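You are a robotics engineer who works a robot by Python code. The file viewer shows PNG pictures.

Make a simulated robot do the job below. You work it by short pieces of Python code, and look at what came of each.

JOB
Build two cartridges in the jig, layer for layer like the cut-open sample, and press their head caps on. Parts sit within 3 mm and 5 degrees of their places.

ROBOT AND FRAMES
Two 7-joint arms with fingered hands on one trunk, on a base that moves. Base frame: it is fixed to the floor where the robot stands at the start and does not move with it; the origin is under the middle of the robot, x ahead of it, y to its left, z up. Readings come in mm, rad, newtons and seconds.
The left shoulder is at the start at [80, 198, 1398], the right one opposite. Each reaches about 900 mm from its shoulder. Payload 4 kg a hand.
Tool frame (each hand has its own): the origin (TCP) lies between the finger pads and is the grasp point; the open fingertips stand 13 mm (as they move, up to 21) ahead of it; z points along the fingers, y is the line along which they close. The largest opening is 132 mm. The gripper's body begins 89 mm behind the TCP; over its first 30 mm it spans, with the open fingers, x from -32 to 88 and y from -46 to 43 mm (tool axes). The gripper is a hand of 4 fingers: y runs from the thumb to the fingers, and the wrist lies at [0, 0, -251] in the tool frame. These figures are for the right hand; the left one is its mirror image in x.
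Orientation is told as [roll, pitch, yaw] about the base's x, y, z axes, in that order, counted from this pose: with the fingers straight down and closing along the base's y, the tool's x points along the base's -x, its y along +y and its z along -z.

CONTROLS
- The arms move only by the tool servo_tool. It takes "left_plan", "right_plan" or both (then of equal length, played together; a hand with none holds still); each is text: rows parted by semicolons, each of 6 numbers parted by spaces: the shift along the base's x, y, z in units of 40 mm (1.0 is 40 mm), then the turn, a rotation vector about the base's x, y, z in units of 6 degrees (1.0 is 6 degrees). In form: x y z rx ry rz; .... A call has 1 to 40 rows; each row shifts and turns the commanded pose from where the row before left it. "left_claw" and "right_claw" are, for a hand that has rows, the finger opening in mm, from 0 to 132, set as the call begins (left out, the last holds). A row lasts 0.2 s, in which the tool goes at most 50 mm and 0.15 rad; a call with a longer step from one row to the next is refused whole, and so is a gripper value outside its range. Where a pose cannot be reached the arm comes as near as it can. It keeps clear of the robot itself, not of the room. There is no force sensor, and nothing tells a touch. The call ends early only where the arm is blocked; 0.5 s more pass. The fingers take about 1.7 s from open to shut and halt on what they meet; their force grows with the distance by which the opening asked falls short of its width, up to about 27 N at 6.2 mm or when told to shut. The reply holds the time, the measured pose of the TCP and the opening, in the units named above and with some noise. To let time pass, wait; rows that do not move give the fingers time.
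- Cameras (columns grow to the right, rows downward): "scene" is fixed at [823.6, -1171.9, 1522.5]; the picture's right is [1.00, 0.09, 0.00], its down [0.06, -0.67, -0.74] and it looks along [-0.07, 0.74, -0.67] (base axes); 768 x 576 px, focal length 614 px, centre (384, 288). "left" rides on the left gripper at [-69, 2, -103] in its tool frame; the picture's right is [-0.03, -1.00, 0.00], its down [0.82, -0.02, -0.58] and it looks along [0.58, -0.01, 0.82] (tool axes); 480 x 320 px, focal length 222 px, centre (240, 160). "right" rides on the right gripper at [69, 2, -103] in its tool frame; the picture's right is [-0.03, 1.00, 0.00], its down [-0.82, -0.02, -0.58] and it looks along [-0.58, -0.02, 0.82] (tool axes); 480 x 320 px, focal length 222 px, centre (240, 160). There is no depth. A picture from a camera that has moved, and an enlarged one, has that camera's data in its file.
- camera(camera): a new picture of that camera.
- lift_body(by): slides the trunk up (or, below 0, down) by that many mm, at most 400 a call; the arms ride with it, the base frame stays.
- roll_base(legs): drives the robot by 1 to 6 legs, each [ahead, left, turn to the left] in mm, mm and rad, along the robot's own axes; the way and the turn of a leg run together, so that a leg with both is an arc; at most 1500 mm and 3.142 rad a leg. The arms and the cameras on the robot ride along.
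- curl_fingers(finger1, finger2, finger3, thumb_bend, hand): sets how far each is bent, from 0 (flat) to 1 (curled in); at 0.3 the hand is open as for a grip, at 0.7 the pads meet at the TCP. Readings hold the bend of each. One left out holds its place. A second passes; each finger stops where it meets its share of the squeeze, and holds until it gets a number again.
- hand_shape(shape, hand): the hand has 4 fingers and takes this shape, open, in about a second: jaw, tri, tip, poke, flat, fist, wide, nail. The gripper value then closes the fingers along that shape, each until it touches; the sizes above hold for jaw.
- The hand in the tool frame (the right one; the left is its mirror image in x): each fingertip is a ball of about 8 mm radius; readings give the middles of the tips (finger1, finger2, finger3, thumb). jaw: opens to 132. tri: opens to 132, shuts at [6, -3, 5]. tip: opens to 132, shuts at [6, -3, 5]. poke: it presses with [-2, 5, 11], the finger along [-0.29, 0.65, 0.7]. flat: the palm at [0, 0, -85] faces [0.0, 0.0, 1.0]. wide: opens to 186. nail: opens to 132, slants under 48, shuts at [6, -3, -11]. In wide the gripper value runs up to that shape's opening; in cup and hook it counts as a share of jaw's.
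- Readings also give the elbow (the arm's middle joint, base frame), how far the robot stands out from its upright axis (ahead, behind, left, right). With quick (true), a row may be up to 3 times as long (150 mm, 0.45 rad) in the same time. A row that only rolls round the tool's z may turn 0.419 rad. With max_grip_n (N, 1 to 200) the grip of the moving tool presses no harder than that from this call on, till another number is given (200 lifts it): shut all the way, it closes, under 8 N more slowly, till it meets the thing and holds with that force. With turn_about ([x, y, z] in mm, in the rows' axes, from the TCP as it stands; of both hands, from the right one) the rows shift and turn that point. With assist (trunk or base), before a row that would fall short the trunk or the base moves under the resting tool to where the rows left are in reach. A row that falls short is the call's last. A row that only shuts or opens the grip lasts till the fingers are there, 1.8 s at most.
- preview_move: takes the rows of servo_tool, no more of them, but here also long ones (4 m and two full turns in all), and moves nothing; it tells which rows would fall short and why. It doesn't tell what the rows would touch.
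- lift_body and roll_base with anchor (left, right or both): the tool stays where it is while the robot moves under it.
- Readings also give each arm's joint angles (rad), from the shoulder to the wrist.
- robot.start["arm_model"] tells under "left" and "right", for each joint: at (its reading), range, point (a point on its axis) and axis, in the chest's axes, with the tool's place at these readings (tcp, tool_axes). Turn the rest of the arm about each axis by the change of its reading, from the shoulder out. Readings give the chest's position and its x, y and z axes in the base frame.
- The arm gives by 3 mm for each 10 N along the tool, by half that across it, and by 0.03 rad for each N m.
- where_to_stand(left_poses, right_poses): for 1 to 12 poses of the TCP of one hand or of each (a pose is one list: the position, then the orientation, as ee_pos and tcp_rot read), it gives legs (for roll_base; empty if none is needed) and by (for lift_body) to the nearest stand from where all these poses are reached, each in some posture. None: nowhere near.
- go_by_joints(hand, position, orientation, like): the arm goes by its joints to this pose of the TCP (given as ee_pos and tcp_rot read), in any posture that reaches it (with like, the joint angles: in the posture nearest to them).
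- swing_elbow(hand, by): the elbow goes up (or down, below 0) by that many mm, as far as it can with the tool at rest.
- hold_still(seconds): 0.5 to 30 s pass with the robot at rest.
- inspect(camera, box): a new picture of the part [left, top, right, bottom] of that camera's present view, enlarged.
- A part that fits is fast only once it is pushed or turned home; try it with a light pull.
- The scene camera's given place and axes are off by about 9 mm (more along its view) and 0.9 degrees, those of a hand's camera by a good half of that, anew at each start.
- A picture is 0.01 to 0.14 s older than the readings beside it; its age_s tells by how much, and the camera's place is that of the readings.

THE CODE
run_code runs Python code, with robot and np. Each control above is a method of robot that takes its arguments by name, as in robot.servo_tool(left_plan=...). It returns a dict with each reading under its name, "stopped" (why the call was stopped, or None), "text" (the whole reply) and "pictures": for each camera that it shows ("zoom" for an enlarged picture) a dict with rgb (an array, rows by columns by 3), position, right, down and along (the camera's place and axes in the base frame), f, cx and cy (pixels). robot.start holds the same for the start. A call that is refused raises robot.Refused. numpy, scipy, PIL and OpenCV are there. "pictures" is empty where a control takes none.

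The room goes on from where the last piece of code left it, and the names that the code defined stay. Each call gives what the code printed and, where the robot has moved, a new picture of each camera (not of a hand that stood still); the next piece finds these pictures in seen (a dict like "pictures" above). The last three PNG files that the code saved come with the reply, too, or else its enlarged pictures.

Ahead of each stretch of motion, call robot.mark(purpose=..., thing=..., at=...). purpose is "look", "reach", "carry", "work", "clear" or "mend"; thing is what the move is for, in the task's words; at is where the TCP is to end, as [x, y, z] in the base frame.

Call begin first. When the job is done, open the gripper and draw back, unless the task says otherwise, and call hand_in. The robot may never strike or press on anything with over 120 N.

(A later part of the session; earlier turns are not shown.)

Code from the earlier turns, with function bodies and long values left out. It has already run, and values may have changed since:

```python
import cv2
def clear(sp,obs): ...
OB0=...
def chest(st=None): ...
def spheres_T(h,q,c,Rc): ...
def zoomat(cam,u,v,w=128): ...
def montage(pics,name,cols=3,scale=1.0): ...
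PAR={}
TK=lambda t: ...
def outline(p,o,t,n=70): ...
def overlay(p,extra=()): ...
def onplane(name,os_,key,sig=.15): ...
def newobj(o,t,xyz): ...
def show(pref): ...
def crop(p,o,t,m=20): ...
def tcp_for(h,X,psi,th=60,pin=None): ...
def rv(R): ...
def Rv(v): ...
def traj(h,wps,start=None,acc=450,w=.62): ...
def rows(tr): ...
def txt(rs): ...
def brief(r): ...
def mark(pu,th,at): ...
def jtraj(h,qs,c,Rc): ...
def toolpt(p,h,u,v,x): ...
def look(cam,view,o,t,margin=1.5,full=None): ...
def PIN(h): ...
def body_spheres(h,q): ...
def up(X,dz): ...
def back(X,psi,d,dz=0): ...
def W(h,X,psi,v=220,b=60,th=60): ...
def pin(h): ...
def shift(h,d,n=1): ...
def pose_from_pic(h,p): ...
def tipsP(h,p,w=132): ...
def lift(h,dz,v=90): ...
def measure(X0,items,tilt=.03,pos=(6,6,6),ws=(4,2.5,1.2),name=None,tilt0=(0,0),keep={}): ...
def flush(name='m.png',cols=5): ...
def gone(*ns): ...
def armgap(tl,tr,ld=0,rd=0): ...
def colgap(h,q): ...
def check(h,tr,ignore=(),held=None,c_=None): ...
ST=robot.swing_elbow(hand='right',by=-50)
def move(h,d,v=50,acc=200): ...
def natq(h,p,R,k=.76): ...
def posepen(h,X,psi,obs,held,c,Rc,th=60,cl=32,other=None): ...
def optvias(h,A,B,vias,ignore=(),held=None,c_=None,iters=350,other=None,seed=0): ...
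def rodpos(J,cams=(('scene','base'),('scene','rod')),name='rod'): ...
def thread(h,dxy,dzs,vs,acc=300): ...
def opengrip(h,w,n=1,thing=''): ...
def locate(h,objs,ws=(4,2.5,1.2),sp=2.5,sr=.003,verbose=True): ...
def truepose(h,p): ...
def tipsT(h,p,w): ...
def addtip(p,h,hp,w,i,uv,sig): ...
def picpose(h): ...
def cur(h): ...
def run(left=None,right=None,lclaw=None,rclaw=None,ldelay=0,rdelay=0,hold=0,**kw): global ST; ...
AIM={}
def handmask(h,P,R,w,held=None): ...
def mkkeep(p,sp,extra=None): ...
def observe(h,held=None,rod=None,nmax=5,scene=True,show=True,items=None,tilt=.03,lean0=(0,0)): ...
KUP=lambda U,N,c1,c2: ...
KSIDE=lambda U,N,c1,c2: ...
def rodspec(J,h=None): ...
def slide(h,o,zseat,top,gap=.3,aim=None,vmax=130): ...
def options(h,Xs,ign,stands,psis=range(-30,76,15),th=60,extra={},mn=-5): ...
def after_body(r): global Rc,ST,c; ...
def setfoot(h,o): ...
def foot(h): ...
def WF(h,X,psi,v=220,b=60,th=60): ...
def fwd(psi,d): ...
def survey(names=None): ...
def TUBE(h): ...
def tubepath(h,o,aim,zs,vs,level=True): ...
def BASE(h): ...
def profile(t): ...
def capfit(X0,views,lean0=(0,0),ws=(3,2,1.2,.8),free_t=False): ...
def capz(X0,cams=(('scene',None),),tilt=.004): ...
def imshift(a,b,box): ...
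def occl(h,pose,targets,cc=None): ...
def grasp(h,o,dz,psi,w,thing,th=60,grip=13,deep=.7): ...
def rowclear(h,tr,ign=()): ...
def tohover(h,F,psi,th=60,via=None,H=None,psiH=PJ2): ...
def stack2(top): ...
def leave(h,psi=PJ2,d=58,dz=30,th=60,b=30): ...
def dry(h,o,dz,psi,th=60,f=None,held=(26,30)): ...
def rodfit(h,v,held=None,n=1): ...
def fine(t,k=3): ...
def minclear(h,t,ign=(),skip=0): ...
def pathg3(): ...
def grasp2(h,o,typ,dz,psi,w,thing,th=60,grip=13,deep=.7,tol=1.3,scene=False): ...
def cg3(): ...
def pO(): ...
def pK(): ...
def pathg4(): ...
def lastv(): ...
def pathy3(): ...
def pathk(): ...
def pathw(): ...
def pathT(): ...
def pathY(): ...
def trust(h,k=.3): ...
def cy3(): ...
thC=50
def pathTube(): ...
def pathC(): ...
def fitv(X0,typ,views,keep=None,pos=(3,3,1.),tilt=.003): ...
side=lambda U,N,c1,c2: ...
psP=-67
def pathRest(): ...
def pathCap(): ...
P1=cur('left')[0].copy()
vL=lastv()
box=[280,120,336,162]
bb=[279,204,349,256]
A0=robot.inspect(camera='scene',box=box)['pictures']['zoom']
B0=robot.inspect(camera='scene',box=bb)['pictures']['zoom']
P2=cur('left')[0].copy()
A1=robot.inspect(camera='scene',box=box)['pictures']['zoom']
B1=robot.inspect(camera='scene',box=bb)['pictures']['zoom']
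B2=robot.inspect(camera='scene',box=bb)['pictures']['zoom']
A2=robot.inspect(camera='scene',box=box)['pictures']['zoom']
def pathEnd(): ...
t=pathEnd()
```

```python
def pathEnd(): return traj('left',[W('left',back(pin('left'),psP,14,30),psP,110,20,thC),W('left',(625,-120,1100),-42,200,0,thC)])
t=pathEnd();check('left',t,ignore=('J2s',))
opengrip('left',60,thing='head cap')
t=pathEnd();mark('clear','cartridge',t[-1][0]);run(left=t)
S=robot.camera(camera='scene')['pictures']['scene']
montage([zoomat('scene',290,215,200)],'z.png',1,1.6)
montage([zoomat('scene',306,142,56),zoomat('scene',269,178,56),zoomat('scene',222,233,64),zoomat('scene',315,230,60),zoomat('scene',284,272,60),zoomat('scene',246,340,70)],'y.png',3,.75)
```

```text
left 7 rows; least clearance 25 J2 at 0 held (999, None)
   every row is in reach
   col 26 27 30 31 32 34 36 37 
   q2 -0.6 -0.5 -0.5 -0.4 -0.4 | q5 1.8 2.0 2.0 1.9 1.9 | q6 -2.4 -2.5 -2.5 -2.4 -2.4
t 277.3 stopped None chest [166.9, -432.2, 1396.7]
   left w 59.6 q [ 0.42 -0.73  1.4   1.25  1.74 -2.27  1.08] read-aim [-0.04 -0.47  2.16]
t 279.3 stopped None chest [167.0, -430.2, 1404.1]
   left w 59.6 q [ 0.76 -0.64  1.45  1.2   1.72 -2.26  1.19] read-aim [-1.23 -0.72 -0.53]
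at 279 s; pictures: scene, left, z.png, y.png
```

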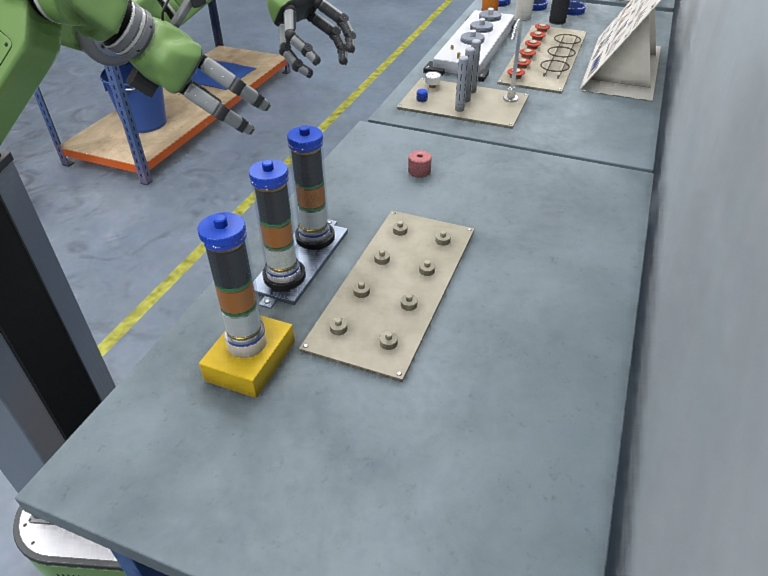

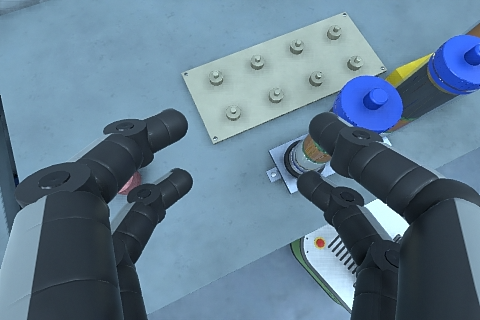

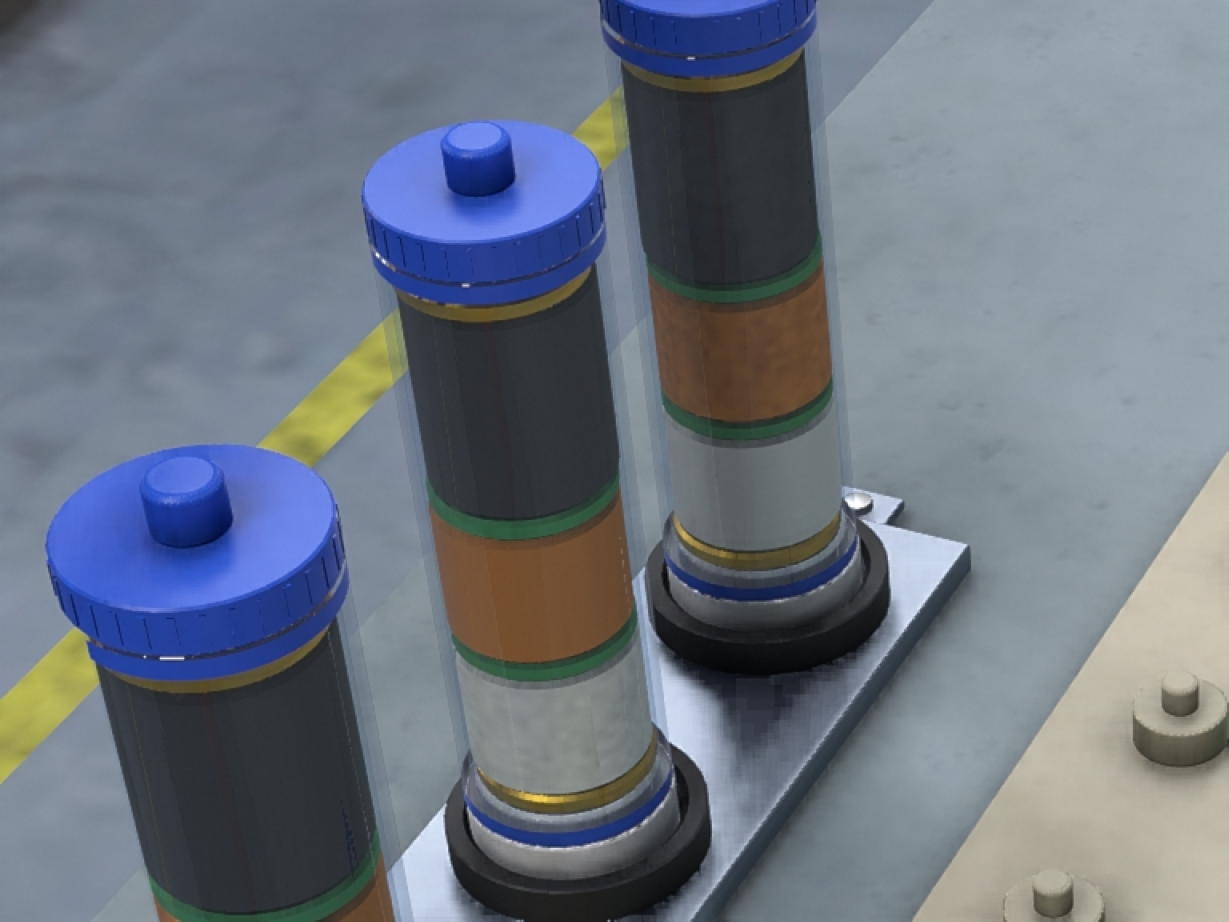

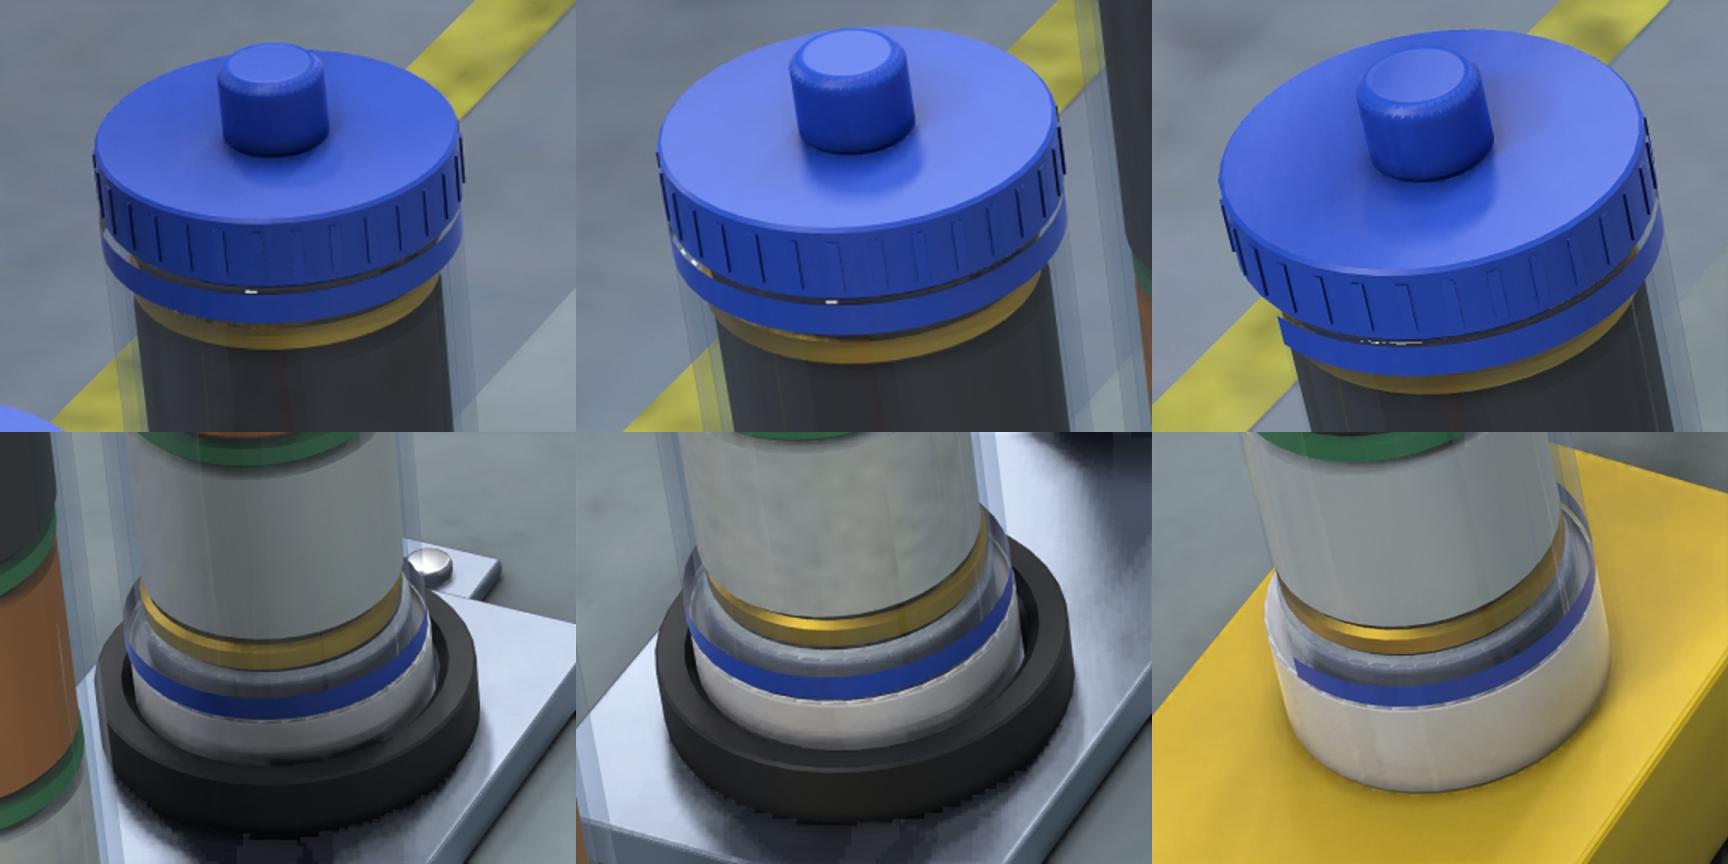

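```python
observe('right',show=False);vR=lastv();observe('left',show=False);vL=lastv()
low=lambda U,N,c1,c2:N[:,1]<.2
for n,J in(('1',PAR['o_jig1']),('2',PAR['o_jig2'])):
    print('cartridge',n,'ring',J[:2])
    fitv([J[0],J[1],1027],'capf',[('scene',None)]+([('right',vR)] if n=='1' else [('left',vL),('right',vR)]),keep={'scene':low,'left':low},pos=(3,3,3),tilt=.01)
    fitv([J[0],J[1],853.8],'tubeb',[('scene',None)],keep={'scene':lambda U,N,c1,c2:N[:,1]>.1},pos=(3,3,.3))
print('sample was',PAR['o_sample'],'pink was',PAR['o_pink'])
fitv([*PAR['o_sample'][:2],1027+27.7],'capf',[('scene',None)],keep={'scene':low},pos=(3,3,1))
fitv(PAR['o_pink'],'white',[('scene',None)],pos=(3,3,.1))
flush(cols=5)
c,Rc=chest()
for h in('left','right'): print(h,ST[h+'_width'],clear(spheres_T(h,np.array(ST[h+'_joint angles']),c,Rc),OB0))
```

```text
right true-given [ 0.67 -0.53  0.4 ] true-aim [ 0.34 -0.28 -0.94] sd [0.57 0.58 0.62] ['jig1/ring:0.1', 'jig2/ring:0.1']
left true-given [-0.58  0.51 -0.5 ] true-aim [-1.47 -0.35 -0.12] sd [0.56 0.56 0.85] ['jig2/ring:0.1']
cartridge 1 ring [ 574.04 -381.87]
capf [ 573.25 -382.22 1027.39] [0.1  0.16 0.22] [0.1, 0.21]
tubeb [ 573.09 -382.1   853.8 ] [0.24 0.4  0.3 ] [0.22]
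cartridge 2 ring [ 608.13 -266.96]
capf [ 607.76 -267.84 1027.52] [0.08 0.1  0.09] [0.14, 0.16, 0.33]
tubeb [ 607.33 -267.79  853.79] [0.23 0.45 0.3 ] [0.13]
sample was [ 559.77 -569.43  859.46] pink was [791.35   8.69 821.74]
capf [ 559.36 -566.54 1055.43] [0.51 1.22 0.84] [0.16]
white [791.75   1.47 821.73] [0.13 0.32 0.1 ] [0.09]
left 59.6 (np.float64(94.73266116593861), 'J2s')
right 75.8 (np.float64(95.90074543163239), 'J1')
at 279 s; pictures: m.png
```

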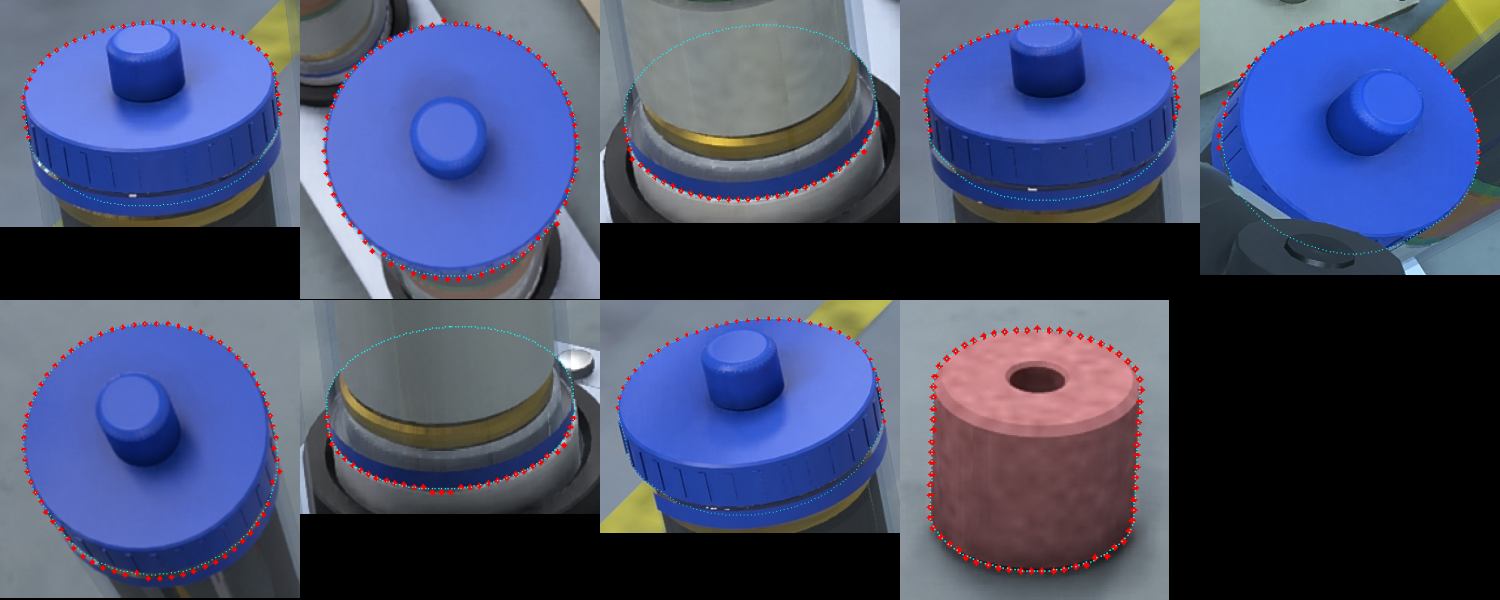

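```python
S0=robot.start['pictures']['scene'];S1=robot.camera(camera='scene')['pictures']['scene']
print('pink px shift',imshift(S0,S1,(403,147,437,181)),'sample cap',imshift(S0,S1,(203,214,245,250)),'sample foot',imshift(S0,S1,(210,325,285,385)))
cr=lambda p,b:cv2.resize(p['rgb'][b[1]:b[3],b[0]:b[2]],(480,480),interpolation=cv2.INTER_CUBIC)
montage([cr(S0,(390,134,450,194)),cr(S1,(390,134,450,194)),cr(S0,(150,205,340,395)),cr(S1,(150,205,340,395))],'z.png',4,.9)
```

```text
pink px shift (0.0, 0.0, 0.99) sample cap (0.0, 0.0, 0.95) sample foot (0.0, 0.0, 0.83)
at 279 s; pictures: z.png
```

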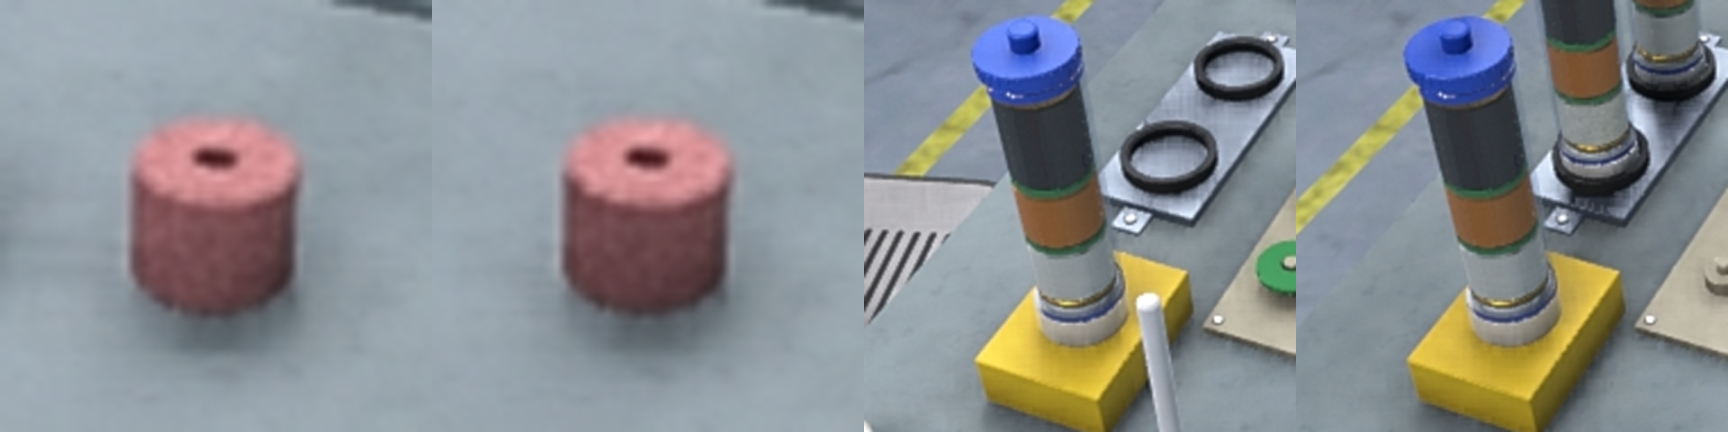

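Request:
hand_in()

```text
Handed in.
```

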